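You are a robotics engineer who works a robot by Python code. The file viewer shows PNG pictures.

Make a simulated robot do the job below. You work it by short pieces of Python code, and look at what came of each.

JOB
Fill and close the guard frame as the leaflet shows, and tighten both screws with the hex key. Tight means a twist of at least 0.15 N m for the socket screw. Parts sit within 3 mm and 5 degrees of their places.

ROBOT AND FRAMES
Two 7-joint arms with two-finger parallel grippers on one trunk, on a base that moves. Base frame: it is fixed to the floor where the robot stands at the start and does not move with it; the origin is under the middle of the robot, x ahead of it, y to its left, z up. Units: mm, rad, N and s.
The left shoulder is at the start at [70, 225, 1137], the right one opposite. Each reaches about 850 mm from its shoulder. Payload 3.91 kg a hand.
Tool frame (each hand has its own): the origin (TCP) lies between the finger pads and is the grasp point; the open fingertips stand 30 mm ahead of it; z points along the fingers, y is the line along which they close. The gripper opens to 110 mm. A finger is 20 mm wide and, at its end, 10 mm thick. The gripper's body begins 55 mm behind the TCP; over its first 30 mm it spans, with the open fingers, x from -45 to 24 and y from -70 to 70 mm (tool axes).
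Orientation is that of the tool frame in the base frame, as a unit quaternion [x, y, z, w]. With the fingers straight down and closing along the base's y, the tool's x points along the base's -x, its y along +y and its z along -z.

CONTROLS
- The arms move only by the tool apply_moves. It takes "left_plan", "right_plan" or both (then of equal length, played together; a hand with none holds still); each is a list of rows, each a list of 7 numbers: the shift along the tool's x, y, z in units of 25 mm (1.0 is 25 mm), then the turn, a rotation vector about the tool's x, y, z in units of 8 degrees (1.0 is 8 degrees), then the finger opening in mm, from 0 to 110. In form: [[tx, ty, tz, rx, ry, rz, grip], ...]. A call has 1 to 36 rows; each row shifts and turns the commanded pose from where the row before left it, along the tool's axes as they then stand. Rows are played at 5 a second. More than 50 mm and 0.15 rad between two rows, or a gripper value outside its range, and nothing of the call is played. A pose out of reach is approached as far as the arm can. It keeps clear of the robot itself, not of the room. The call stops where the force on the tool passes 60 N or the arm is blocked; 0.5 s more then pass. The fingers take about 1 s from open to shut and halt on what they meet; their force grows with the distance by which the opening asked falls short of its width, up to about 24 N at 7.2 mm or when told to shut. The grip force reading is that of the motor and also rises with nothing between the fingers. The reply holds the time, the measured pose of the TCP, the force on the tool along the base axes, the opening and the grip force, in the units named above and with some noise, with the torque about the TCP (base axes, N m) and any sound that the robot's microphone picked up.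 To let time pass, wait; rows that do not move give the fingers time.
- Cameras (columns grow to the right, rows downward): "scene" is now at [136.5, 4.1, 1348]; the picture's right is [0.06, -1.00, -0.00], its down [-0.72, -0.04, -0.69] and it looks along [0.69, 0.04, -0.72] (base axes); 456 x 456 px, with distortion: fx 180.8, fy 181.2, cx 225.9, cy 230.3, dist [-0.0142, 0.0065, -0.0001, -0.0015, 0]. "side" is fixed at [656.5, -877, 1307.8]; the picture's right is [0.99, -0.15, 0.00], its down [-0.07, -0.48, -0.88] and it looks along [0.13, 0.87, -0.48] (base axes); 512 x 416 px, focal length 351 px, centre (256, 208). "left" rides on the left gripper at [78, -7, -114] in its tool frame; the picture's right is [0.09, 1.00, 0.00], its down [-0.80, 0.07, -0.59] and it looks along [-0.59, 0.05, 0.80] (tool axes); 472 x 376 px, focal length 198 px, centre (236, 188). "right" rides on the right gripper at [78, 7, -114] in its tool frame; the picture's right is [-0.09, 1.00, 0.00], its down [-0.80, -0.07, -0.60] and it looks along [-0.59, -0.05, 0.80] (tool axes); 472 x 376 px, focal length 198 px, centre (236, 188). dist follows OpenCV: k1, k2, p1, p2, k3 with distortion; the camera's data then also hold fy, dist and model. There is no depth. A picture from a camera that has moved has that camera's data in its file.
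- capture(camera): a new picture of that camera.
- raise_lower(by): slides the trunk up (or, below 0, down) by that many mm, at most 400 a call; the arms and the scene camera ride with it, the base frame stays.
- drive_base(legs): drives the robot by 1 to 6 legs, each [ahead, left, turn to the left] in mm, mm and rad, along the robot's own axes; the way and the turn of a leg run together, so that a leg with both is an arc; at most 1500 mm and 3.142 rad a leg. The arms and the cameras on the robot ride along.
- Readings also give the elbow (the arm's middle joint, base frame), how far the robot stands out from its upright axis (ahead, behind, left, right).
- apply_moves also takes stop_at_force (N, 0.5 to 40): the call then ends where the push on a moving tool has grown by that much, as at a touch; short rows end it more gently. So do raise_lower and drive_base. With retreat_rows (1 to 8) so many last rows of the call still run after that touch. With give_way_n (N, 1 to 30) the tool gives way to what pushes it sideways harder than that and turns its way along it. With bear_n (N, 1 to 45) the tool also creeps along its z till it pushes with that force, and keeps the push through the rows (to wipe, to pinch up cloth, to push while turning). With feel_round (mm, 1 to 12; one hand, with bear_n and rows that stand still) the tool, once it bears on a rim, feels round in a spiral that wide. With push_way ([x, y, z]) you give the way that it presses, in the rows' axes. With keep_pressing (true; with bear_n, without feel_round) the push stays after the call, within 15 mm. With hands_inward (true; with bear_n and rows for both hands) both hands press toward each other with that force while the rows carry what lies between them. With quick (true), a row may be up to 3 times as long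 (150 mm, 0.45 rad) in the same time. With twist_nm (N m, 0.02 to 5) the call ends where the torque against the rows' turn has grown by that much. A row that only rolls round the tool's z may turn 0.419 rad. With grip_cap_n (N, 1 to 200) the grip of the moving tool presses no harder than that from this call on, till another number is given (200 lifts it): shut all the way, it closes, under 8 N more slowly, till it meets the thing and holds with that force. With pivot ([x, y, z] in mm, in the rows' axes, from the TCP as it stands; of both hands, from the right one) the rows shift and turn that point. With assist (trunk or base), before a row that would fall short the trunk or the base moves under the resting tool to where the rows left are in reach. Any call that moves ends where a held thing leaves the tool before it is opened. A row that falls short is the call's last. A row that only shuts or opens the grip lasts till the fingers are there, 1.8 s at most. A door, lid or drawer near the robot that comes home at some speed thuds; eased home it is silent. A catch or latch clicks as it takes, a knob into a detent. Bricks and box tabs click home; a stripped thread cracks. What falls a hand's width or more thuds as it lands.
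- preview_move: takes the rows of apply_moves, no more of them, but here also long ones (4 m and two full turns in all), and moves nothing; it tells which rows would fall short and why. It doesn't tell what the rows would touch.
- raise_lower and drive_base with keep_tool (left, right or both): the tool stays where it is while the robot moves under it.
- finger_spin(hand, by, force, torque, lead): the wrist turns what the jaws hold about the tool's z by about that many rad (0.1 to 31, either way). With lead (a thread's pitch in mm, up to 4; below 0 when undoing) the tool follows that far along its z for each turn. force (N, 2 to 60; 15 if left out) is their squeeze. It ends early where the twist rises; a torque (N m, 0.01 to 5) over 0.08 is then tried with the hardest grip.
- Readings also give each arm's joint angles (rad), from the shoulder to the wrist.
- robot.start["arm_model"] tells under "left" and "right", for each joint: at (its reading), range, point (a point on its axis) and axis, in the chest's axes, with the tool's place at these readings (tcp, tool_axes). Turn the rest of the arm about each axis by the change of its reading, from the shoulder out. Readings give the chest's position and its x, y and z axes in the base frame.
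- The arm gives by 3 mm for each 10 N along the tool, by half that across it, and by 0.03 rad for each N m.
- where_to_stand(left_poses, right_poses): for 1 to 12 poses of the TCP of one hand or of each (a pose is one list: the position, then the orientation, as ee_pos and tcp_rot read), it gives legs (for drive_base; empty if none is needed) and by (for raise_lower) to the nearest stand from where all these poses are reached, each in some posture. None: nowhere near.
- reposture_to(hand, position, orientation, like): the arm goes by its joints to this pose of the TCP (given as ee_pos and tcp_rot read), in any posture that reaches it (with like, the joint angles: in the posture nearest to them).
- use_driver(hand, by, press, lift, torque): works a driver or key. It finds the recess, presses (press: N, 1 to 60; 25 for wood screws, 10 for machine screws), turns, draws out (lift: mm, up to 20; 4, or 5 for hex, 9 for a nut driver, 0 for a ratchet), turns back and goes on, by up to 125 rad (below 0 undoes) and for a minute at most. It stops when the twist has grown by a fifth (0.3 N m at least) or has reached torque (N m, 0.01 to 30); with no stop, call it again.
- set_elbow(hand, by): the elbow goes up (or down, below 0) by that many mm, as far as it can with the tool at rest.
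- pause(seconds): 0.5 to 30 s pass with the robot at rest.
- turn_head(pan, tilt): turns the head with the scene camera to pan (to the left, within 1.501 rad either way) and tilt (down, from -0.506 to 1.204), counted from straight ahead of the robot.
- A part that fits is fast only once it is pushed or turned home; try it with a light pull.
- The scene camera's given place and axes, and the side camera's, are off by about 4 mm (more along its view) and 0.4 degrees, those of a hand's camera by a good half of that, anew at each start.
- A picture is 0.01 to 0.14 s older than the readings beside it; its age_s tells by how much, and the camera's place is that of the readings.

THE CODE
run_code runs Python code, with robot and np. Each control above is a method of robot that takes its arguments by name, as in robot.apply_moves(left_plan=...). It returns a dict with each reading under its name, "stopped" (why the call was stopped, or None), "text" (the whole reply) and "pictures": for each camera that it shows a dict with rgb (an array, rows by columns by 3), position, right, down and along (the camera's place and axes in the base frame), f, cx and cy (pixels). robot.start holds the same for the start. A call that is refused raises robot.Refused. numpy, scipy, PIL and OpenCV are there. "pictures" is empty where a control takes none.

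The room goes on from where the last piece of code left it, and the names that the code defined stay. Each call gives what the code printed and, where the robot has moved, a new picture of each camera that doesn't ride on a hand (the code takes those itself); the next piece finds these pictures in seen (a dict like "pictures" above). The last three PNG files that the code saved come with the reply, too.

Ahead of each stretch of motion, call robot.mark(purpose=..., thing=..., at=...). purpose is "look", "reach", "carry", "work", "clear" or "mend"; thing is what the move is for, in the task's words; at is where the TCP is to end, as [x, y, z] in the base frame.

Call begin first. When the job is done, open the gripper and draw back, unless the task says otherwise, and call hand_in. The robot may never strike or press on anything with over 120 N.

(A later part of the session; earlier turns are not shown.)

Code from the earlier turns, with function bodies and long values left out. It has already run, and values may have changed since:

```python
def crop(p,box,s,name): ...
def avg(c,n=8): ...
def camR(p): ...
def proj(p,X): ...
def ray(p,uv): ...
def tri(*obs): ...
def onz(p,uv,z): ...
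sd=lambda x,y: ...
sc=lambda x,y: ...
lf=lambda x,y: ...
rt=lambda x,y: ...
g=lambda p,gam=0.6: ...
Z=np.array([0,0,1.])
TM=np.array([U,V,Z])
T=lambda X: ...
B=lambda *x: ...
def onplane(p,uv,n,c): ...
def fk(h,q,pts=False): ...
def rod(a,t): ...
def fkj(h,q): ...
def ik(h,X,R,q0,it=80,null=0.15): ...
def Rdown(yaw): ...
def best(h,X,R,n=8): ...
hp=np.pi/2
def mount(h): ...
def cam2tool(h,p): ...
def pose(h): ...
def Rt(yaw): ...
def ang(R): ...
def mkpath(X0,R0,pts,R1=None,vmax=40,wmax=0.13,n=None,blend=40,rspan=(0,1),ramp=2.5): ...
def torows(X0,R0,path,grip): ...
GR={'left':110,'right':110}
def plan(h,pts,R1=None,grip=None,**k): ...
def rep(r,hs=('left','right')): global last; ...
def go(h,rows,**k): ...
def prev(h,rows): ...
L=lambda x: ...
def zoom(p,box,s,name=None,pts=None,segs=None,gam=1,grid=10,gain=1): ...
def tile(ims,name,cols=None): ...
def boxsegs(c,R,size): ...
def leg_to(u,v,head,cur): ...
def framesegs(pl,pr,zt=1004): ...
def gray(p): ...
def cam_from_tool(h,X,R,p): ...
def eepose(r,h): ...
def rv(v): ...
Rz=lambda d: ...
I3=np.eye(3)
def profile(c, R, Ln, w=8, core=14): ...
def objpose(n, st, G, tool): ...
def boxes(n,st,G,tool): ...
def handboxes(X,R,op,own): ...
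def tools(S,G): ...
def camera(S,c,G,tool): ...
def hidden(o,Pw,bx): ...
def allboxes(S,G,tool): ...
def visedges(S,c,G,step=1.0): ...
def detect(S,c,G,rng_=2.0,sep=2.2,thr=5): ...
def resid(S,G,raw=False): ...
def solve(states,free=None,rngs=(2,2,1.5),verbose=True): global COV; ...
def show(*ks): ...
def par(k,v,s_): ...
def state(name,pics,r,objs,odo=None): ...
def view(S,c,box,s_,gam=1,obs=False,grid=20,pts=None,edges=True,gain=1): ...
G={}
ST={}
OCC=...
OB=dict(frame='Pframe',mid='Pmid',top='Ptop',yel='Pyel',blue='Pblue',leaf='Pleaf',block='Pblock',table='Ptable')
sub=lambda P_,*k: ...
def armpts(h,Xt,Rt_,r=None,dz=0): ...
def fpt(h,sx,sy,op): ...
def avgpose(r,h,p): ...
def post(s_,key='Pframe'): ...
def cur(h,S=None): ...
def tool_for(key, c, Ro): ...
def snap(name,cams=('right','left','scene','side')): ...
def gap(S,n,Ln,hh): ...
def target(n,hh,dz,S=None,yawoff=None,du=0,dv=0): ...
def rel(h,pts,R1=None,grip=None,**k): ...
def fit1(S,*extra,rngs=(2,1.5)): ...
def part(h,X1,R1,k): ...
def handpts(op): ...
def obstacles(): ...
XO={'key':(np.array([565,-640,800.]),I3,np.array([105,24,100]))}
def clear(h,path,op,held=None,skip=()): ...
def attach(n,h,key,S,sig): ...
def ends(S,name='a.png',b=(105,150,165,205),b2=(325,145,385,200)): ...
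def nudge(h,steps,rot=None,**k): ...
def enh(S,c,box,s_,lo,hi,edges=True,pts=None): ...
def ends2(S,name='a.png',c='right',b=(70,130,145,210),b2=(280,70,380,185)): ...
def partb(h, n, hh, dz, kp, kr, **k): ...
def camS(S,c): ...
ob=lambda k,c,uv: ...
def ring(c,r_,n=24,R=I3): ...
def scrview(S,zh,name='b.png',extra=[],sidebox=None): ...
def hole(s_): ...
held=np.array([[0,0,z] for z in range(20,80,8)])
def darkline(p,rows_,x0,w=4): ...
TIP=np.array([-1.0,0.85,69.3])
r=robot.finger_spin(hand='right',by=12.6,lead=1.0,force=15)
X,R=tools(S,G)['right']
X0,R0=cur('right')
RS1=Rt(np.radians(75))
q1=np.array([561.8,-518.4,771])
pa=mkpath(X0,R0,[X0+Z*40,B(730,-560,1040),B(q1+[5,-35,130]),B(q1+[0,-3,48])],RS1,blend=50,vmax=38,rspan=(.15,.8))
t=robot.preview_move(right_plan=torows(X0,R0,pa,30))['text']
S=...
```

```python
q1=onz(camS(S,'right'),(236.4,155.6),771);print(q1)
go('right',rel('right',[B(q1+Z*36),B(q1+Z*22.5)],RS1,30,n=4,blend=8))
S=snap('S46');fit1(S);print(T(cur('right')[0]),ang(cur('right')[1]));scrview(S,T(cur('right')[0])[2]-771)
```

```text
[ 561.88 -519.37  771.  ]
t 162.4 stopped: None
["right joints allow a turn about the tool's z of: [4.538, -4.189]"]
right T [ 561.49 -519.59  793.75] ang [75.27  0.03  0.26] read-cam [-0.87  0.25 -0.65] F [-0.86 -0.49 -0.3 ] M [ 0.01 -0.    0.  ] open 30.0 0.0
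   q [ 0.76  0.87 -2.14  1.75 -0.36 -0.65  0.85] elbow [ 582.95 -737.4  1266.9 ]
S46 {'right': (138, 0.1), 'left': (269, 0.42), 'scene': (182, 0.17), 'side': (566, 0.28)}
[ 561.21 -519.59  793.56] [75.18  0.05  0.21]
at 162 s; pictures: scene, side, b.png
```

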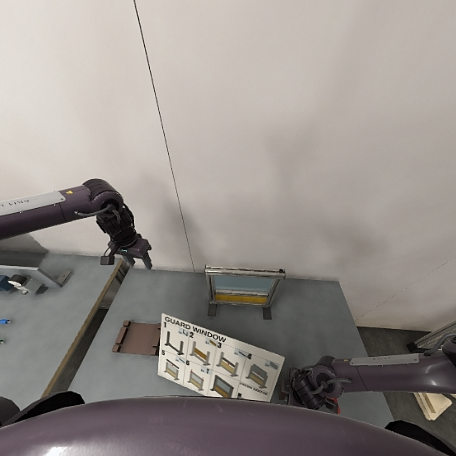

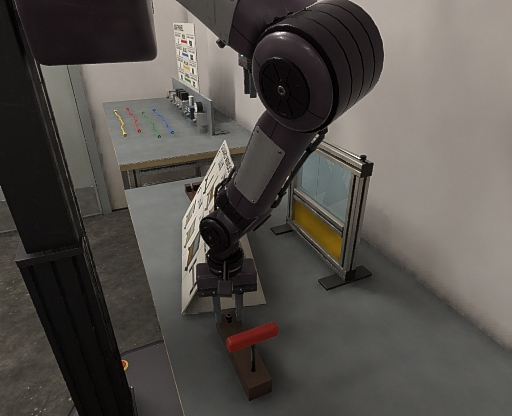

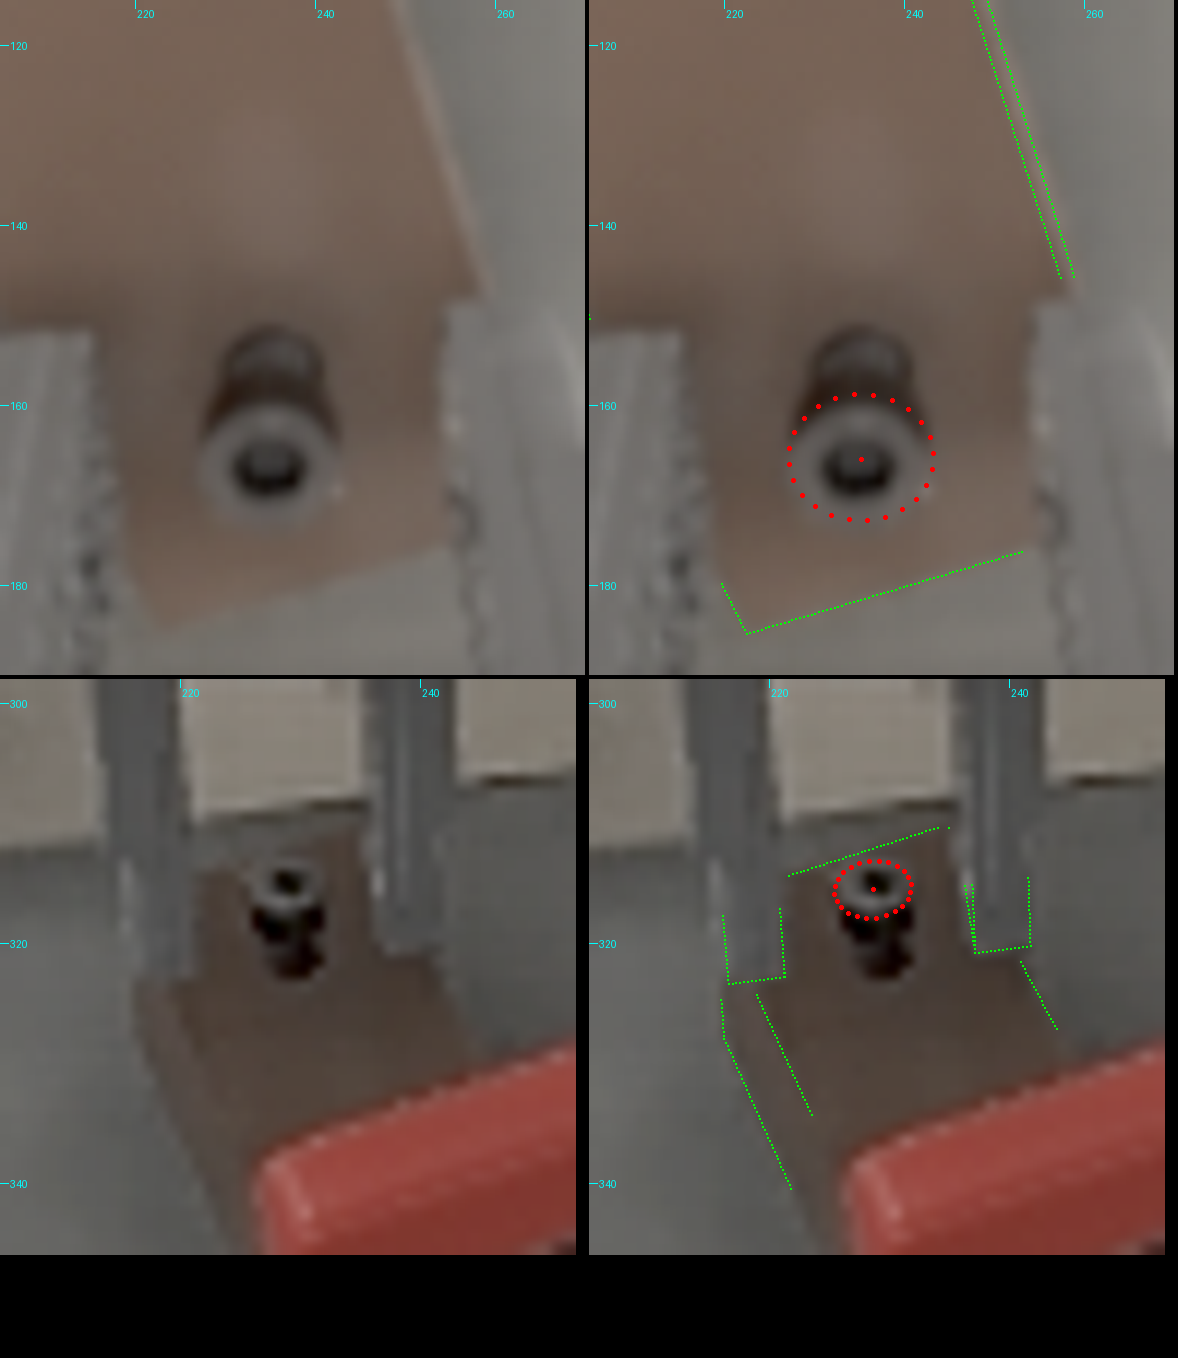

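```python
r=go('right',[[0,0,0,0,0,0,0]]);assert 10.5<r['right_opening']<14
S=snap('S47',('right','side'));fit1(S);X0,R0=cur('right')
X1=B(hole(1)+Z*88)
XO['scr']=(hole(-1)+Z*7,I3,np.array([13,13,14]))
pa=[(X0+Z*d,R0) for d in(4,11,20,31,45)];pa+=mkpath(*pa[-1],[X0+B(5,-30,100),B(700,-560,1060),X1+B(-45,-50,28),X1],Rt(hp),blend=70,vmax=40,ramp=2,rspan=(.3,.9))
print(len(pa));clear('right',pa,13,held[:-1]);clear('right',pa[6:-2],13,held[:-1]);t=robot.preview_move(right_plan=torows(X0,R0,pa,0))['text'];print(t)
```

```text
t 163.1 stopped: None
["right joints allow a turn about the tool's z of: [4.538, -4.189]"]
right T [ 561.29 -519.18  793.2 ] ang [75.27 -0.03  0.24] read-cam [-0.77  0.19 -0.6 ] F [ 0.27  0.24 -0.7 ] M [ 0.02 -0.01  0.  ] open 12.1 24.4
   q [ 0.76  0.87 -2.14  1.75 -0.36 -0.65  0.86] elbow [ 581.96 -734.23 1265.8 ]
S47 {'right': (138, 0.11), 'side': (565, 0.27)}
24
hand {'postL': (48, 23), 'postR': (113, 15), 'leaf': (20, 0), 'wall': (91, 23), 'key': (55, 0), 'yel': (20, 23), 'scr': (106, 16)} arm {'leaf': 61} q [ 1.73 -0.2  -1.99  1.05 -1.25  0.36  1.27] 0.0
hand {'postL': (67, 15), 'postR': (113, 9), 'leaf': (37, 0), 'wall': (119, 15), 'key': (73, 1), 'yel': (36, 15), 'scr': (106, 10)} arm {} q [ 1.77 -0.02 -1.92  1.33 -1.27  0.27  1.36] 0.03
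every row is in reach
at 163 s; pictures: scene, side
```

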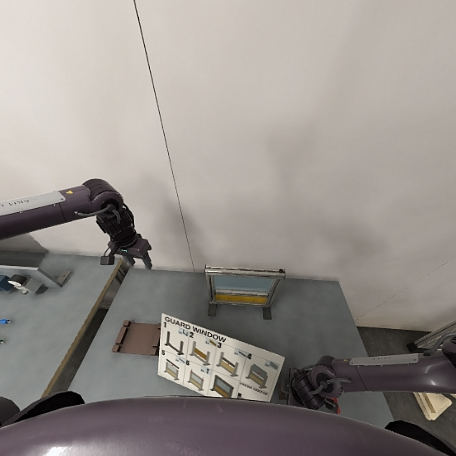

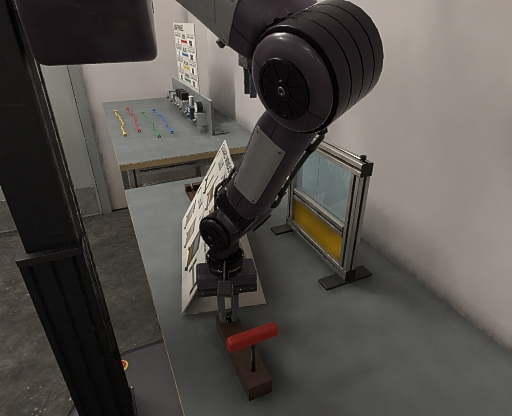

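```python
robot.mark(purpose='carry',thing='second socket screw',at=L(B(hole(1)+Z*37)))
go('right',torows(X0,R0,pa,0))
par('Pframe2',G['Pframe'],[1,1,.4]);OB['frame']='Pframe2';par('PtopF2',G['PtopF'],[1,1,.3,.2,.1,.4]);OB['top']='PtopF2'
for k in('S44','S45','S46'): ST[k]['objs'].update(frame='Pframe2',top='PtopF2')
S=snap('S48');ks=('S44','S45','S48');solve([ST[k] for k in ks],[k+c for k in ks for c in('left','right','scene')]+['Pframe2','PtopF2'],(2.5,2,1.5));show('Pframe','Pframe2','PtopF2');gap(S,'top',270,30)
def hole(s_):
    c,R=objpose('top',OB['top'],G,None);return c+R@[s_*135,0,15]
X,R=tools(S,G)['right'];print(X+R@TIP-hole(1),ang(TM.T@R))
ex=ring(hole(1)-Z*7.5,3.5,12)+ring(X+R@TIP,3,12,R)
scrview(S,22,extra=ex)
tile([view(S,'left',(0,150,70,220),9,gam=.7,edges=False),view(S,'left',(0,150,70,220),9,gam=.7,pts=ex)],'a.png')
```

```text
t 169.1 stopped: None
["right joints allow a turn about the tool's z of: [1.745, -2.269]"]
right T [ 889.2  -205.66 1127.97] ang [89.91  0.    0.05] read-cam [ 0.07 -0.02 -0.27] F [-0.44 -0.09  0.7 ] M [-0.01 -0.01  0.02] open 12.1 24.3
   q [ 1.76 -0.17 -2.    1.11 -1.23  0.36  1.31] elbow [ 736.57 -446.05 1470.8 ]
S44 {'right': (249, 0.26), 'left': (272, 0.41), 'scene': (184, 0.16), 'side': (712, 0.27)}
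S45 {'right': (154, 0.22), 'left': (275, 0.41), 'scene': (183, 0.17), 'side': (564, 0.27)}
S48 {'right': (437, 0.23), 'left': (276, 0.36), 'scene': (196, 0.17), 'side': (721, 0.27)}
Pframe [ 889.71 -338.58   90.01] +- [0.2  0.21 0.04]
Pframe2 [ 890.56 -338.89   90.19] +- [0.14 0.2  0.06]
PtopF2 [ 890.05 -338.51 1021.65   -0.23    0.02   90.37] +- [0.16 0.27 0.15 0.18 0.08 0.07]
ends rel. frame top centre: L [ -0.87 135.38  -0.14] R [  -0.02 -134.62   -0.04] lean [-0.23  0.02]
[-0.76 -1.   22.5 ] [89.86  0.05  0.  ]
at 169 s; pictures: scene, side, b.png, a.png
```

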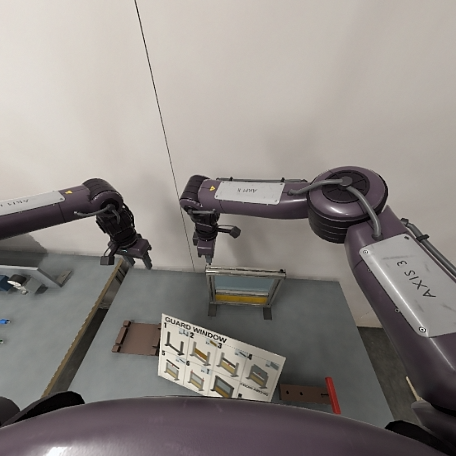

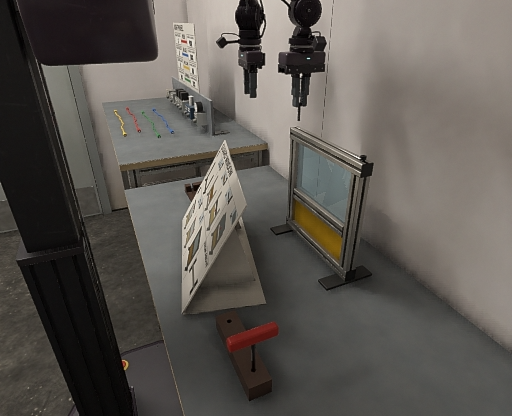

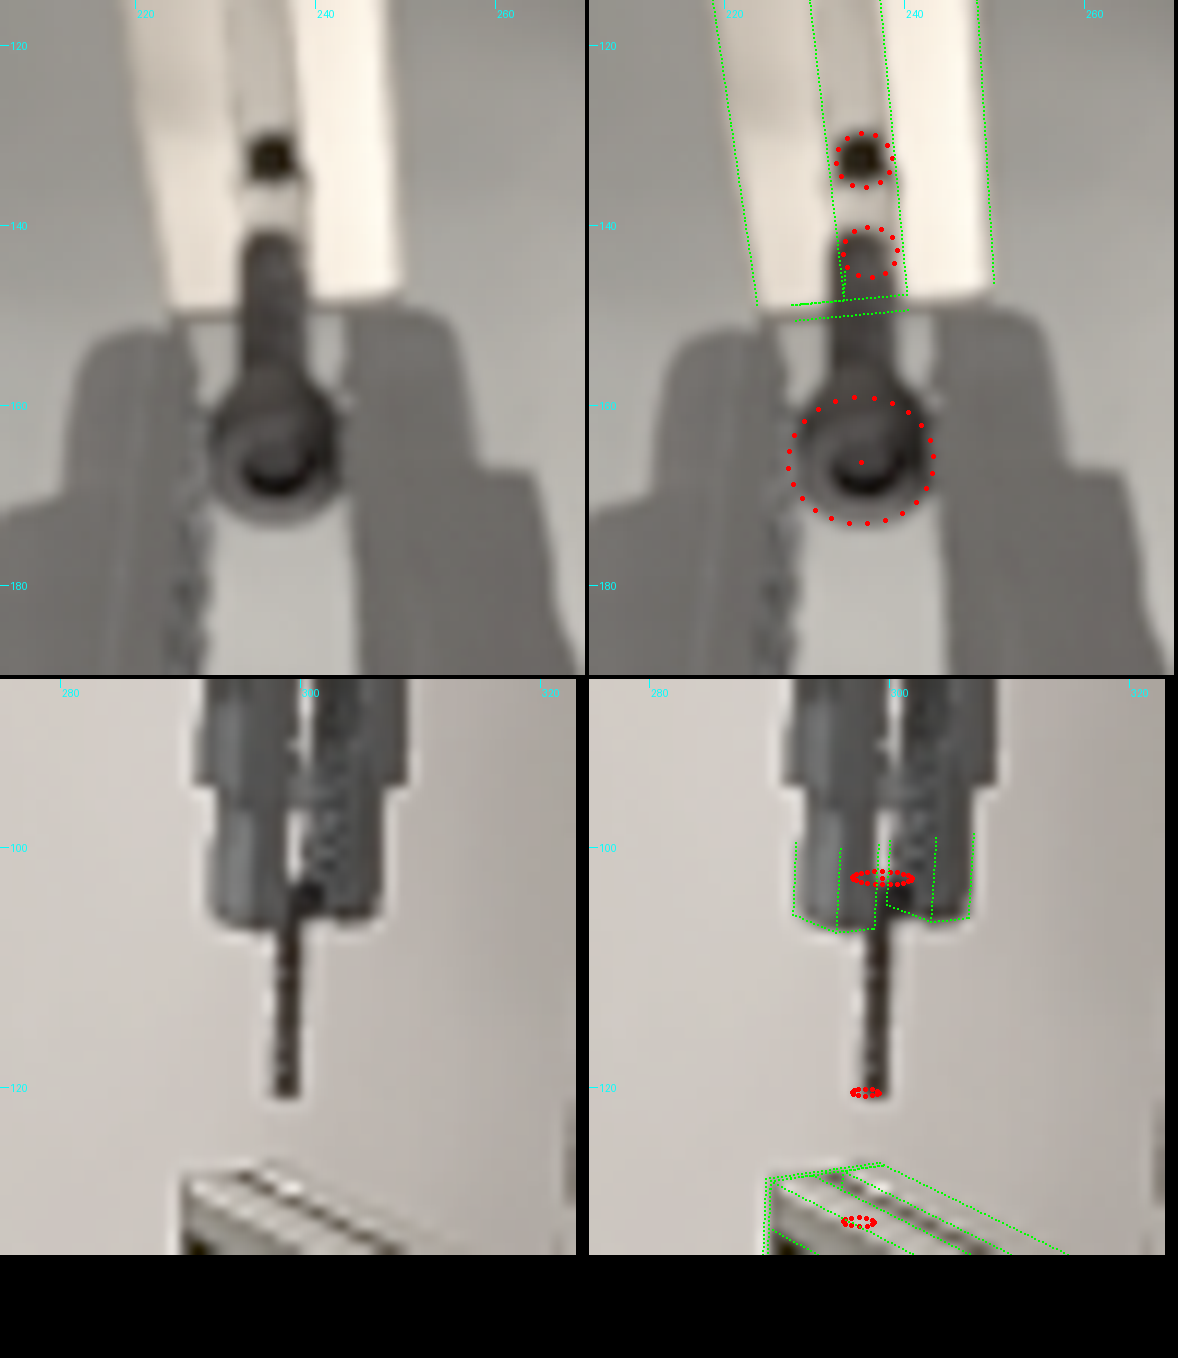

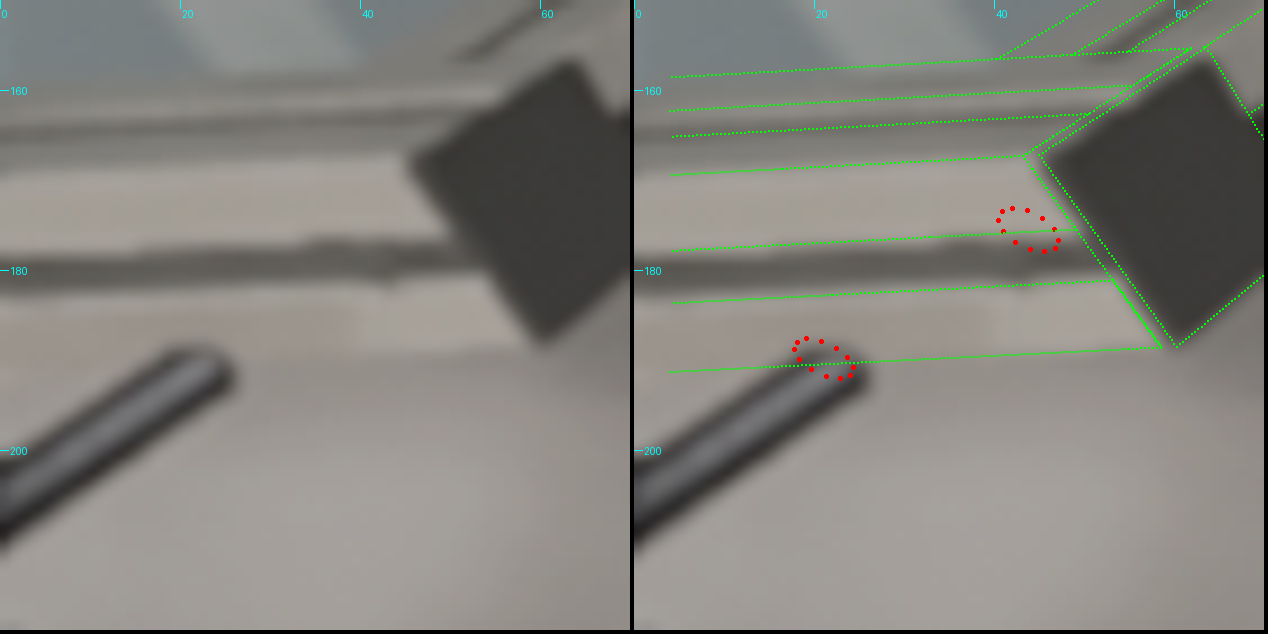

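```python
tip,e=tri(ob('S48','right',(235.0,143.1)),ob('S48','side',(298.8,120.6)));TIP=R.T@(tip-X);d=tip-hole(1);print(d,e,TIP)
nudge('right',[(-d[0]*.5,-d[1]*.5,-6),(-d[0]*.8,-d[1]*.8,-13),(-d[0]*.8,-d[1]*.8,-18)])
S=snap('S49');fit1(S);X,R=tools(S,G)['right'];print(X+R@TIP-hole(1),ang(TM.T@R))
scrview(S,22,extra=ring(hole(1)-Z*7.5,3.5,12)+ring(X+R@TIP,3,12,R))
```

```text
[ 0.57 -1.03 22.25] [-0.1  -0.06 -0.32 -0.08] [-0.97 -0.48 69.55]
t 170.2 stopped: None
["right joints allow a turn about the tool's z of: [1.745, -2.094]"]
right T [ 890.97 -203.77 1109.75] ang [89.99  0.03  0.1 ] read-cam [-1.47 -1.45 -1.35] F [-0.61 -0.35 -0.2 ] M [ 0.01  0.02 -0.01] open 12.1 23.9
   q [ 1.72 -0.19 -2.02  1.08 -1.21  0.35  1.31] elbow [ 737.79 -443.49 1460.3 ]
S49 {'right': (425, 0.22), 'left': (284, 0.42), 'scene': (196, 0.16), 'side': (713, 0.27)}
[1.3  1.46 3.38] [89.87  0.03  0.06]
at 170 s; pictures: scene, side, b.png
```

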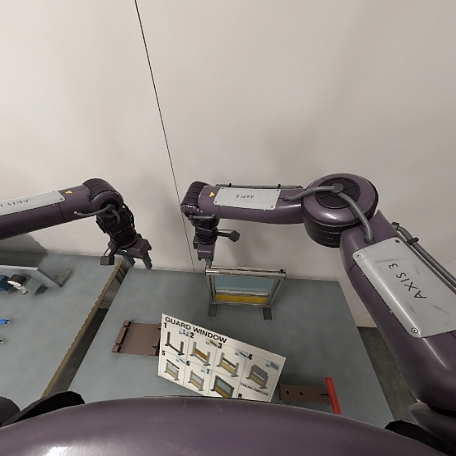

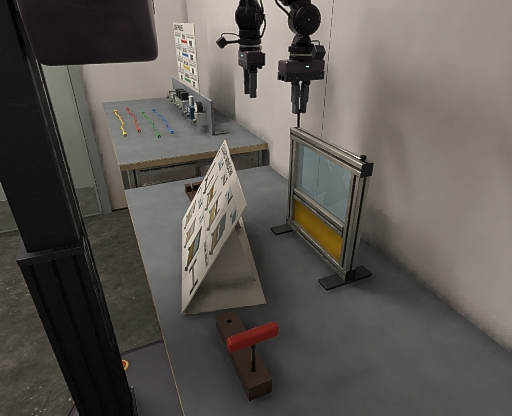

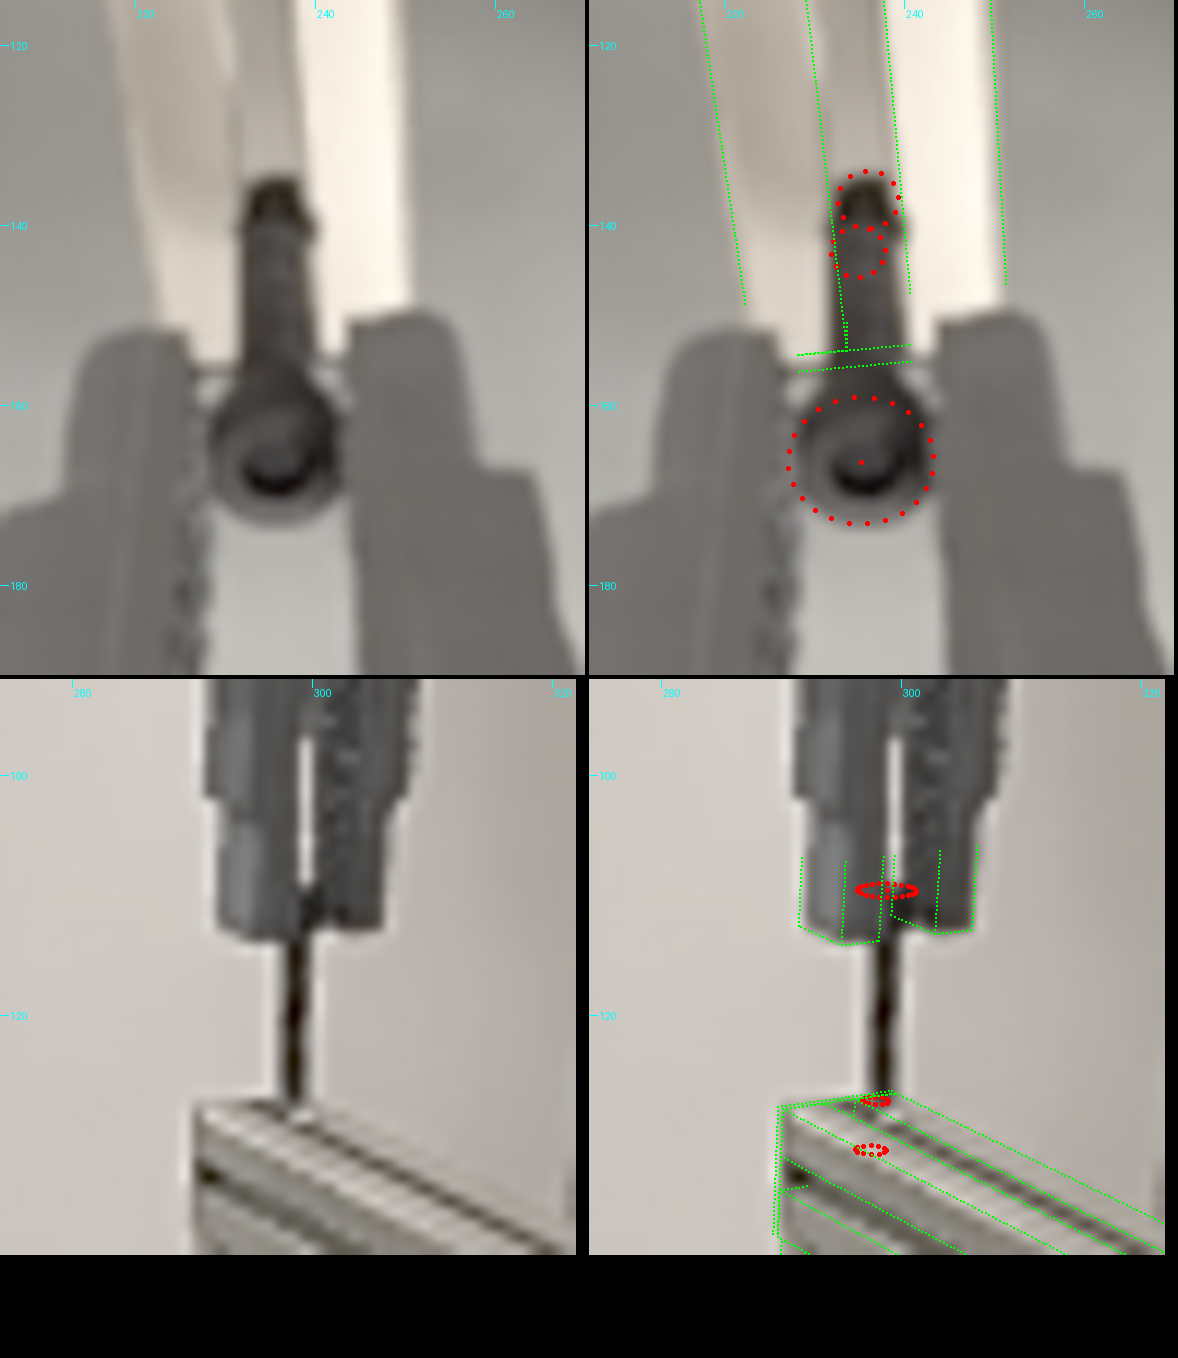

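```python
nudge('right',[(-.7,-.8,-d) for d in(1.5,4,7,9.5,12,15,19,23,27,30,32,33.5,35,36.5,38,39.5)],stop_at_force=3.5)
S=snap('S50');fit1(S);X,R=tools(S,G)['right'];print(X+R@TIP-hole(1),ang(TM.T@R))
scrview(S,22,extra=ring(hole(1)-Z*7.5,3.5,12))
```

```text
t 173.6 stopped: stopped in row 15 (right hand): the force on the tool changed by as much as was asked; the commanded pose now lies on the row's line, as far along as the tool got
["right joints allow a turn about the tool's z of: [1.92, -2.094]", "stopped in row 15 (right hand): the force on the tool changed by as much as was asked; the commanded pose now lies on the row's line, as far along as the tool got"]
right T [ 889.71 -205.17 1072.72] ang [89.88  0.04 -0.06] read-cam [-0.34  1.02  1.48] F [ 0.06  0.61 -0.1 ] M [0.05 0.01 0.01] open 12.1 24.0
   q [ 1.65 -0.2  -2.05  1.04 -1.17  0.31  1.29] elbow [ 737.51 -437.71 1437.6 ]
S50 {'right': (254, 0.31), 'left': (260, 0.35), 'scene': (198, 0.16), 'side': (708, 0.25)}
[  0.83   0.41 -32.56] [89.87 -0.03 -0.01]
at 174 s; pictures: scene, side, b.png
```

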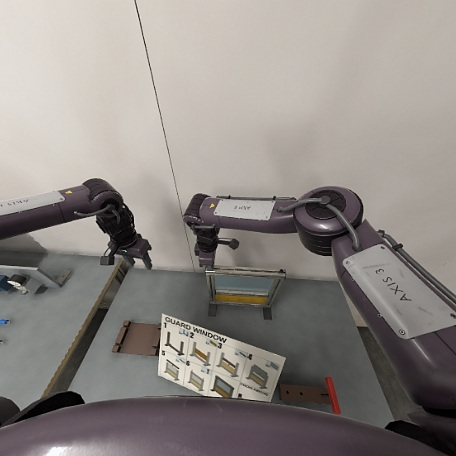

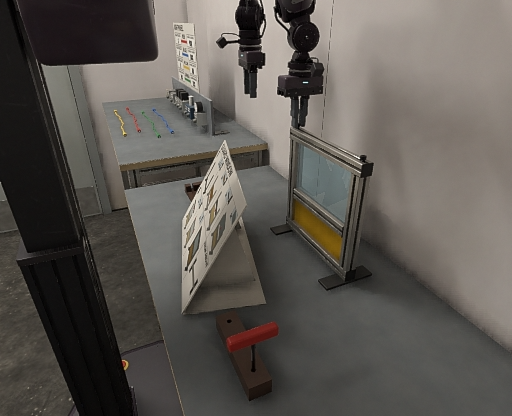

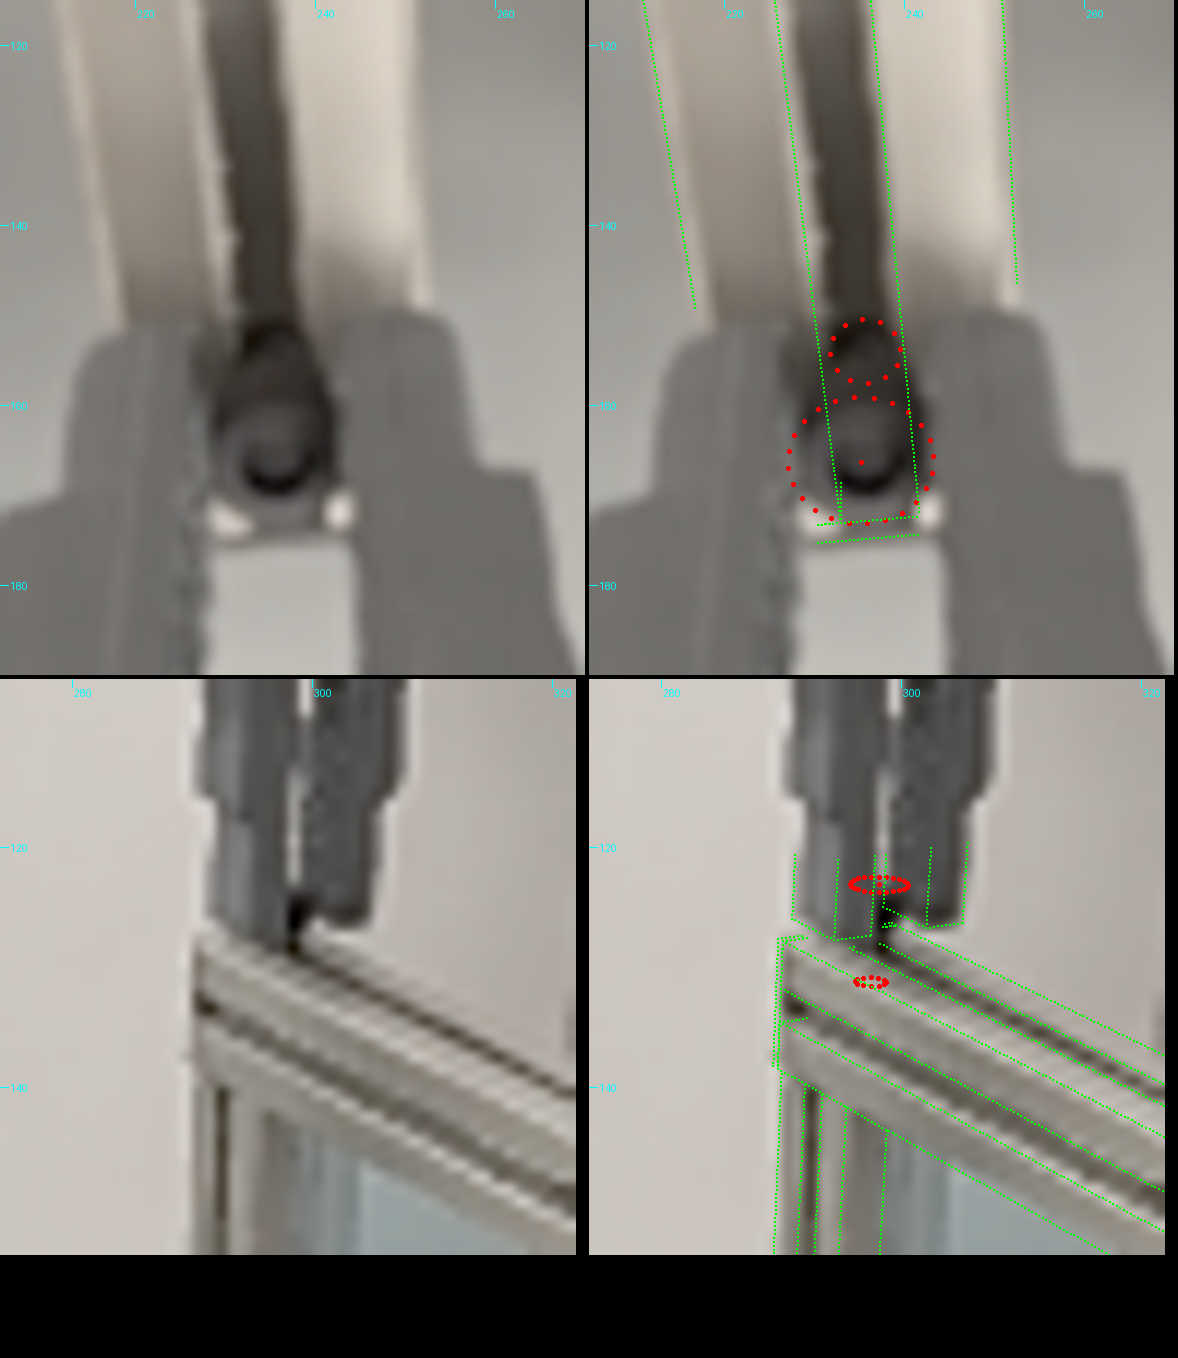

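```python
robot.mark(purpose='work',thing='second socket screw',at=L(cur('right')[0]-Z*2.5))
r=robot.finger_spin(hand='right',by=12.6,lead=1.25,force=15);rep(r,('right',));GR['right']=r['right_opening']
par('Pframe3',G['Pframe2'],[1,1,.4]);OB['frame']='Pframe3';par('PtopF3',G['PtopF2'],[1,1,.3,.2,.1,.4]);OB['top']='PtopF3'
S=snap('S51');fit1(S,'Pframe3','PtopF3',rngs=(2.5,2,1.5));show('Pframe3','PtopF3');gap(S,'top',270,30);X,R=tools(S,G)['right'];print(X-hole(1),ang(TM.T@R))
scrview(S,22,extra=ring(hole(1)-Z*7.5,3.5,12))
# key model
par('Pkey',[562,-643,838,0,0,1.5],[3,3,4,2,2,3]);par('keyd',[92,20,24,116],[4,3,3,0])
OCC=OCC[:2];ks=['S00','S05','S06','S21','S37','S38','S45']
for k in ks: ST[k]['objs']['key']='Pkey';ST[k]['occ']=list(OCC)
OB['key']='Pkey'
solve([ST[k] for k in ks],['Pkey','keyd'],(6,5,4,3,2));show('Pkey','keyd')
tile([view(ST['S37'],'right',(80,0,350,110),4,obs=True),view(ST['S00'],'side',(210,305,300,385),7,obs=True)],'a.png',1)
```

```text
t 200.2 stopped: the arm has no room for the strokes
['fingers rolled: 7.854', 'strokes: 7', 'stopped: the arm has no room for the strokes']
right T [ 889.44 -203.95 1073.27] ang [-24.42  -0.09  -0.11] read-cam [-0.47  0.95 -1.87] F [-0.02  3.32 -0.2 ] M [ 0.06  0.03 -0.01] open 12.1 13.0
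   q [ 1.39 -0.16 -1.57  0.87 -1.48 -0.16  3.03] elbow [ 737.09 -448.69 1370.2 ]
S51 {'right': (378, 0.53), 'left': (284, 0.38), 'scene': (198, 0.17), 'side': (704, 0.26)}
Pframe3 [ 890.13 -339.11   90.35] +- [0.23 0.3  0.09]
PtopF3 [ 889.64 -338.09 1021.7    -0.24    0.01   90.42] +- [0.29 0.33 0.22 0.19 0.09 0.11]
ends rel. frame top centre: L [ -0.59 136.02  -0.08] R [  -0.26 -133.98   -0.02] lean [-0.24  0.01]
[ 0.59 -0.86 36.03] [-24.52  -0.26  -0.05]
S00 {'scene': (250, 0.12), 'side': (1053, 0.21), 'left': (433, 0.18), 'right': (255, 0.2)}
S05 {'right': (685, 0.2), 'left': (300, 0.26), 'scene': (226, 0.23), 'side': (1032, 0.22)}
S06 {'right': (489, 0.25), 'left': (556, 0.31), 'scene': (268, 0.19), 'side': (1016, 0.23)}
S21 {'right': (453, 0.34), 'left': (133, 0.67), 'scene': (221, 0.18), 'side': (714, 0.27)}
S37 {'right': (306, 0.41), 'left': (263, 0.51), 'scene': (180, 0.18), 'side': (601, 0.26)}
S38 {'right': (142, 0.5), 'left': (265, 0.49), 'scene': (182, 0.18), 'side': (592, 0.26)}
S45 {'right': (160, 0.23), 'left': (279, 0.41), 'scene': (183, 0.17), 'side': (603, 0.27)}
Pkey [ 561.11 -643.6   839.2    -1.74   -2.18   -0.54] +- [0.1  0.07 0.14 0.51 0.31 0.11]
keyd [ 85.39  16.93  17.85 116.  ] +- [0.21 0.11 0.28 0.  ]
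at 200 s; pictures: scene, side, b.png, a.png
```

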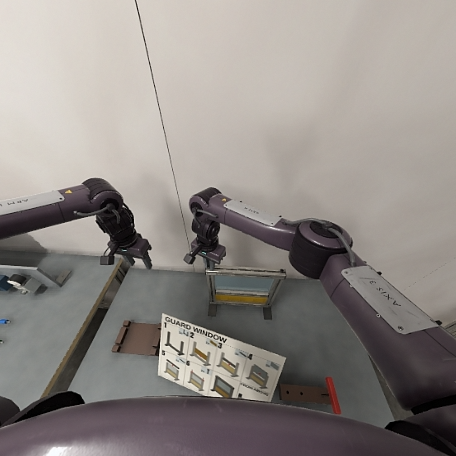

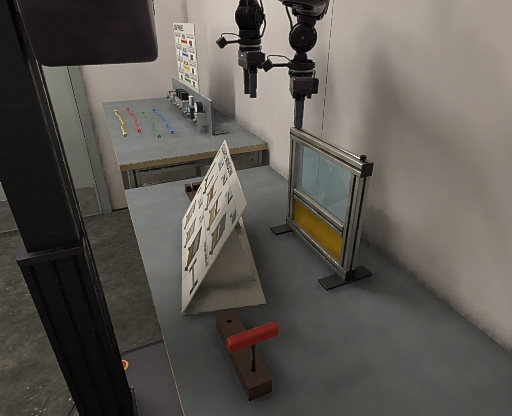

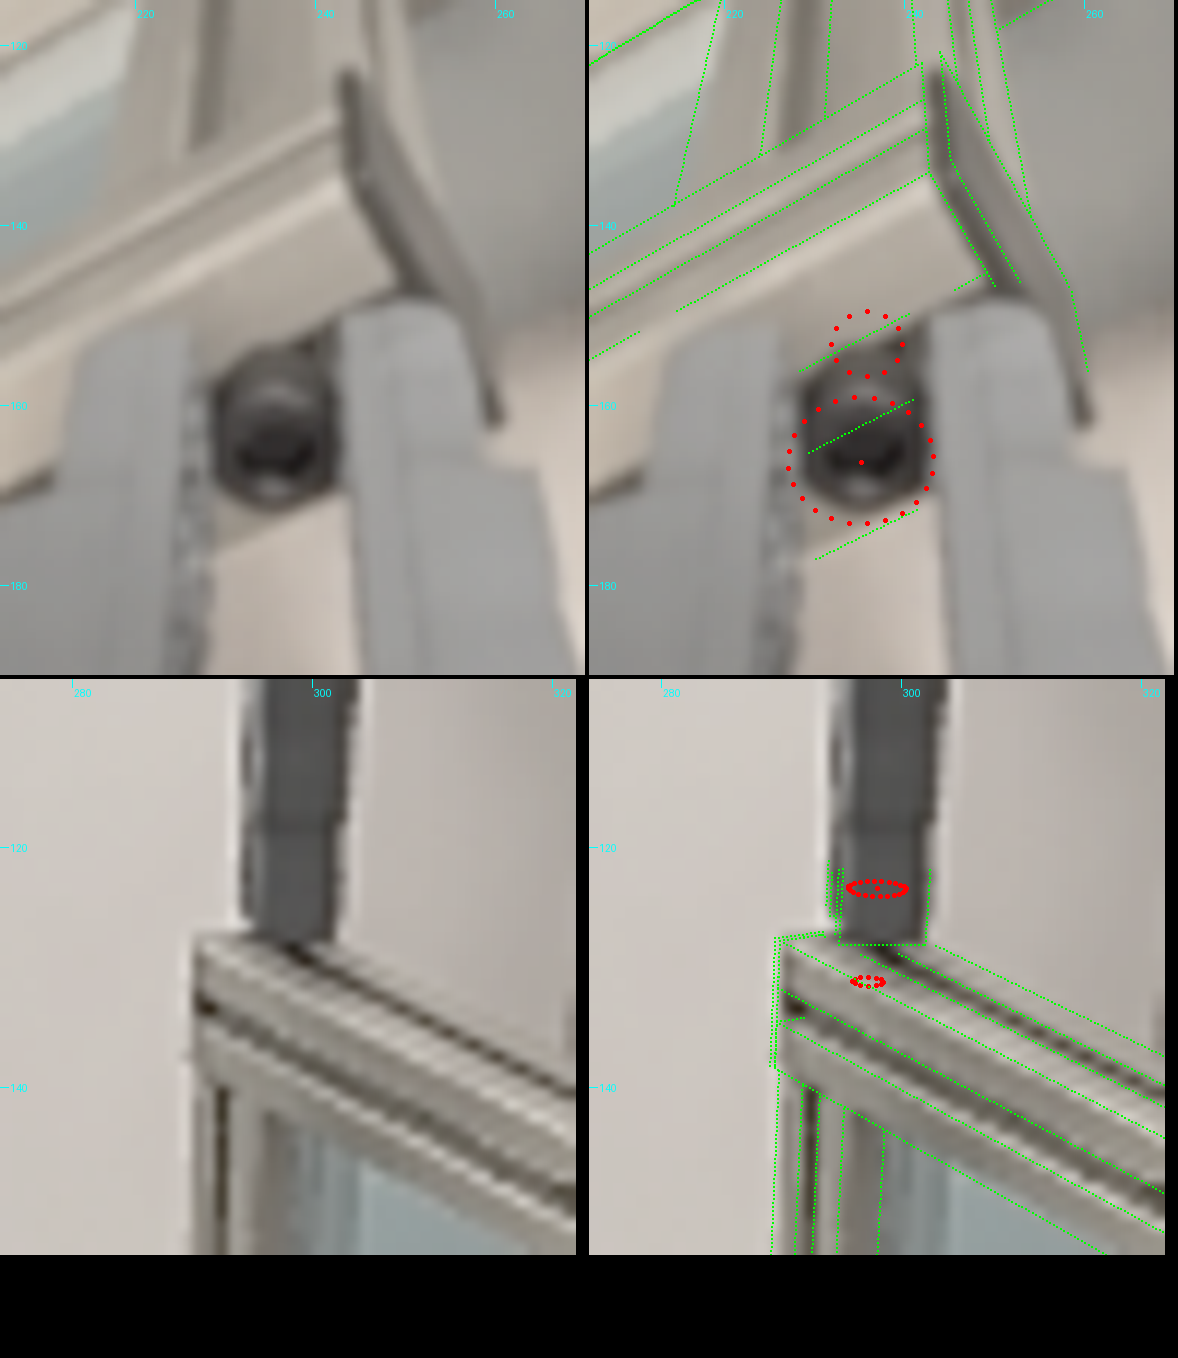

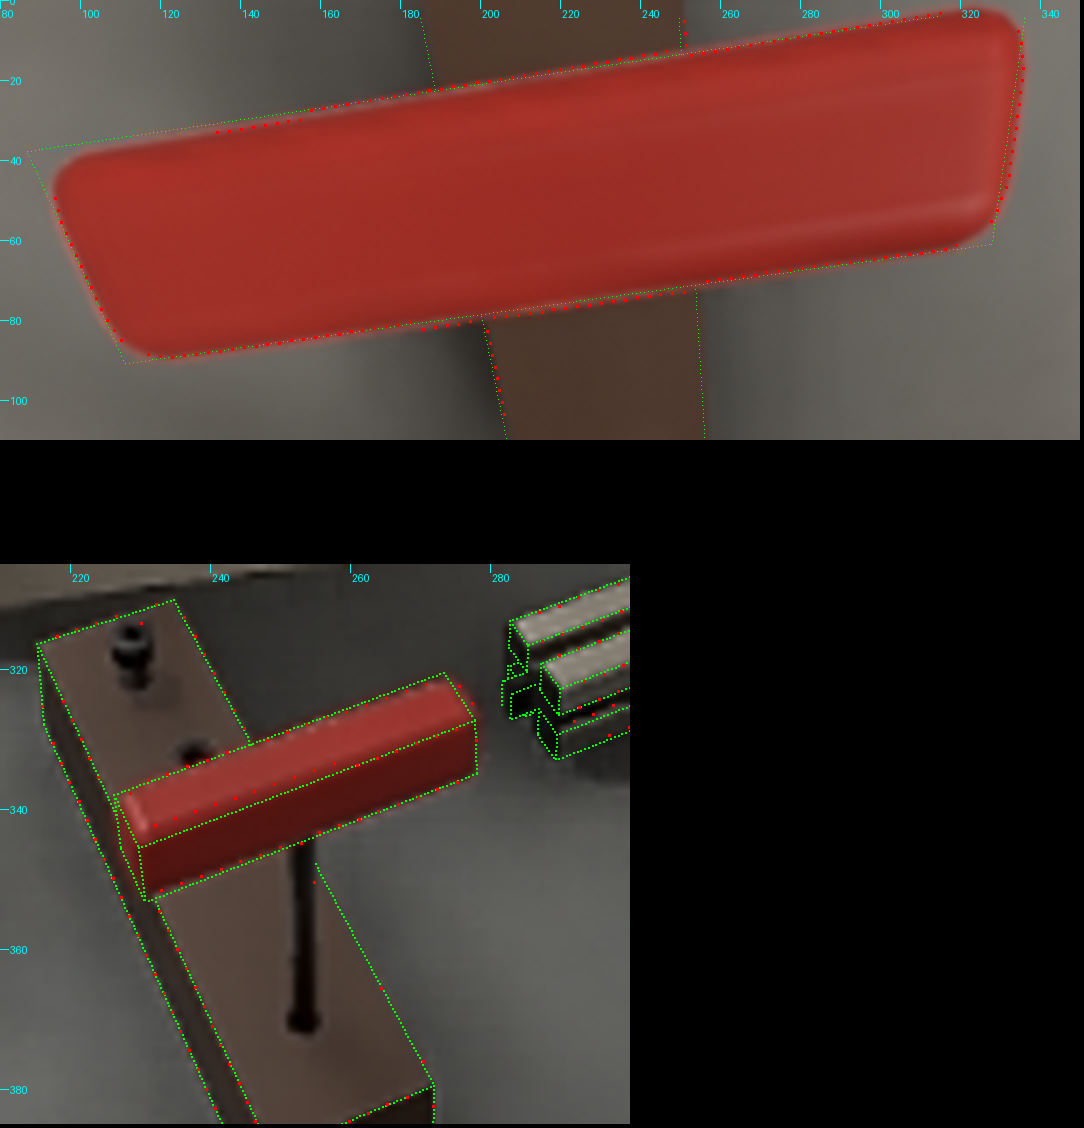

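```python
X0,R0=cur('right');kc=G['Pkey'][:3].copy();RK=Rt(0)
XO['scr2']=(hole(1)+Z*7,I3,np.array([13,13,14]));XO['key']=(np.array([561.3,-643.5,800.]),I3,np.array([92,22,100]))
pa=mkpath(X0,R0,[X0+Z*45,B(740,-500,1090),B(kc+[10,3,130]),B(kc+Z*72)],RK,blend=55,vmax=42,rspan=(.03,.4))
pb=mkpath(*pa[-1],[B(kc)])
print(len(pa));clear('right',pa,44);clear('right',pa[2:],44);print(robot.preview_move(right_plan=torows(X0,R0,pa+pb,44))['text'])
```

```text
18
hand {'postL': (48, 0), 'postR': (99, 6), 'leaf': (69, 11), 'wall': (104, 0), 'key': (33, 17), 'yel': (19, 0), 'scr': (92, 6), 'scr2': (15, 0)} arm {'wall': 101} q [ 0.82  1.53 -1.96  2.09 -0.49 -0.49  1.84] 0.0
hand {'postL': (75, 0), 'postR': (99, 4), 'leaf': (69, 9), 'key': (33, 15), 'yel': (44, 1), 'scr': (92, 4), 'scr2': (34, 0)} arm {} q [ 0.82  1.53 -1.96  2.09 -0.49 -0.49  1.84] 0.0
right hand would fall short: row 1, 2, 3, 4, 5, 6, 7, 8, 9, 10, 11, 12, 13, 14, 15, 16 (row 1: joint 5, 7 at its end (1 is at the shoulder); short by 14.0 mm and 0.0 rad; another posture of the arm reaches the last pose; with assist the robot looks for a place from which the rows are in reach)
at 200 s; pictures: scene, side
```

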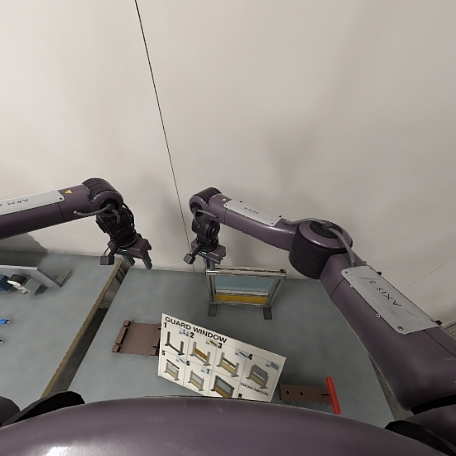

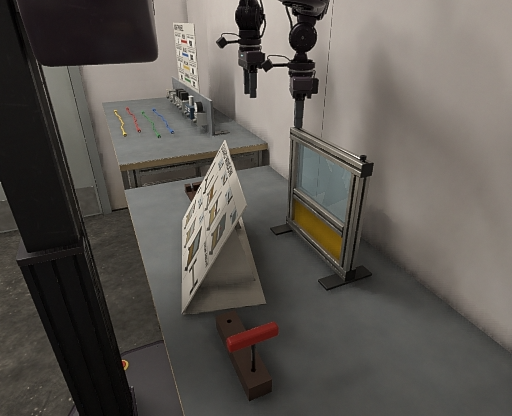

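```python
RK=Rt(np.pi-0.005);y0=np.radians(ang(R0)[0])
pp=[X0+Z*d for d in(0.5,2,6)]+[p_[0] for p_ in mkpath(X0+Z*6,R0,[X0+Z*50,B(750,-490,1095),B(kc+[15,3,135]),B(kc+Z*72)],n=24,blend=55)]
pa=[(x,Rt(y0+(np.pi-.005-y0)*min(1,(i+1)/26))) for i,x in enumerate(pp)]
pb=mkpath(*pa[-1],[B(kc)])
rows=torows(X0,R0,pa,44);print(np.abs(np.array(rows)[:,3:6]).max()*np.radians(8))
clear('right',pa,44);clear('right',pa[5:],44);print(robot.preview_move(right_plan=torows(X0,R0,pa+pb,44))['text'])
```

```text
0.13710122081414344
hand {'postL': (35, 0), 'postR': (87, 12), 'leaf': (89, 19), 'wall': (109, 0), 'key': (33, 26), 'yel': (6, 0), 'scr': (75, 12), 'scr2': (15, 0)} arm {'wall': 102} q [ 0.84  1.53 -1.98  2.09 -0.49 -0.49 -1.29] 0.01
hand {'postL': (80, 0), 'postR': (87, 7), 'leaf': (89, 14), 'key': (33, 21), 'yel': (45, 3), 'scr': (75, 7), 'scr2': (38, 0)} arm {} q [ 0.84  1.53 -1.98  2.09 -0.49 -0.49 -1.29] 0.0
every row is in reach
at 200 s; pictures: scene, side
```

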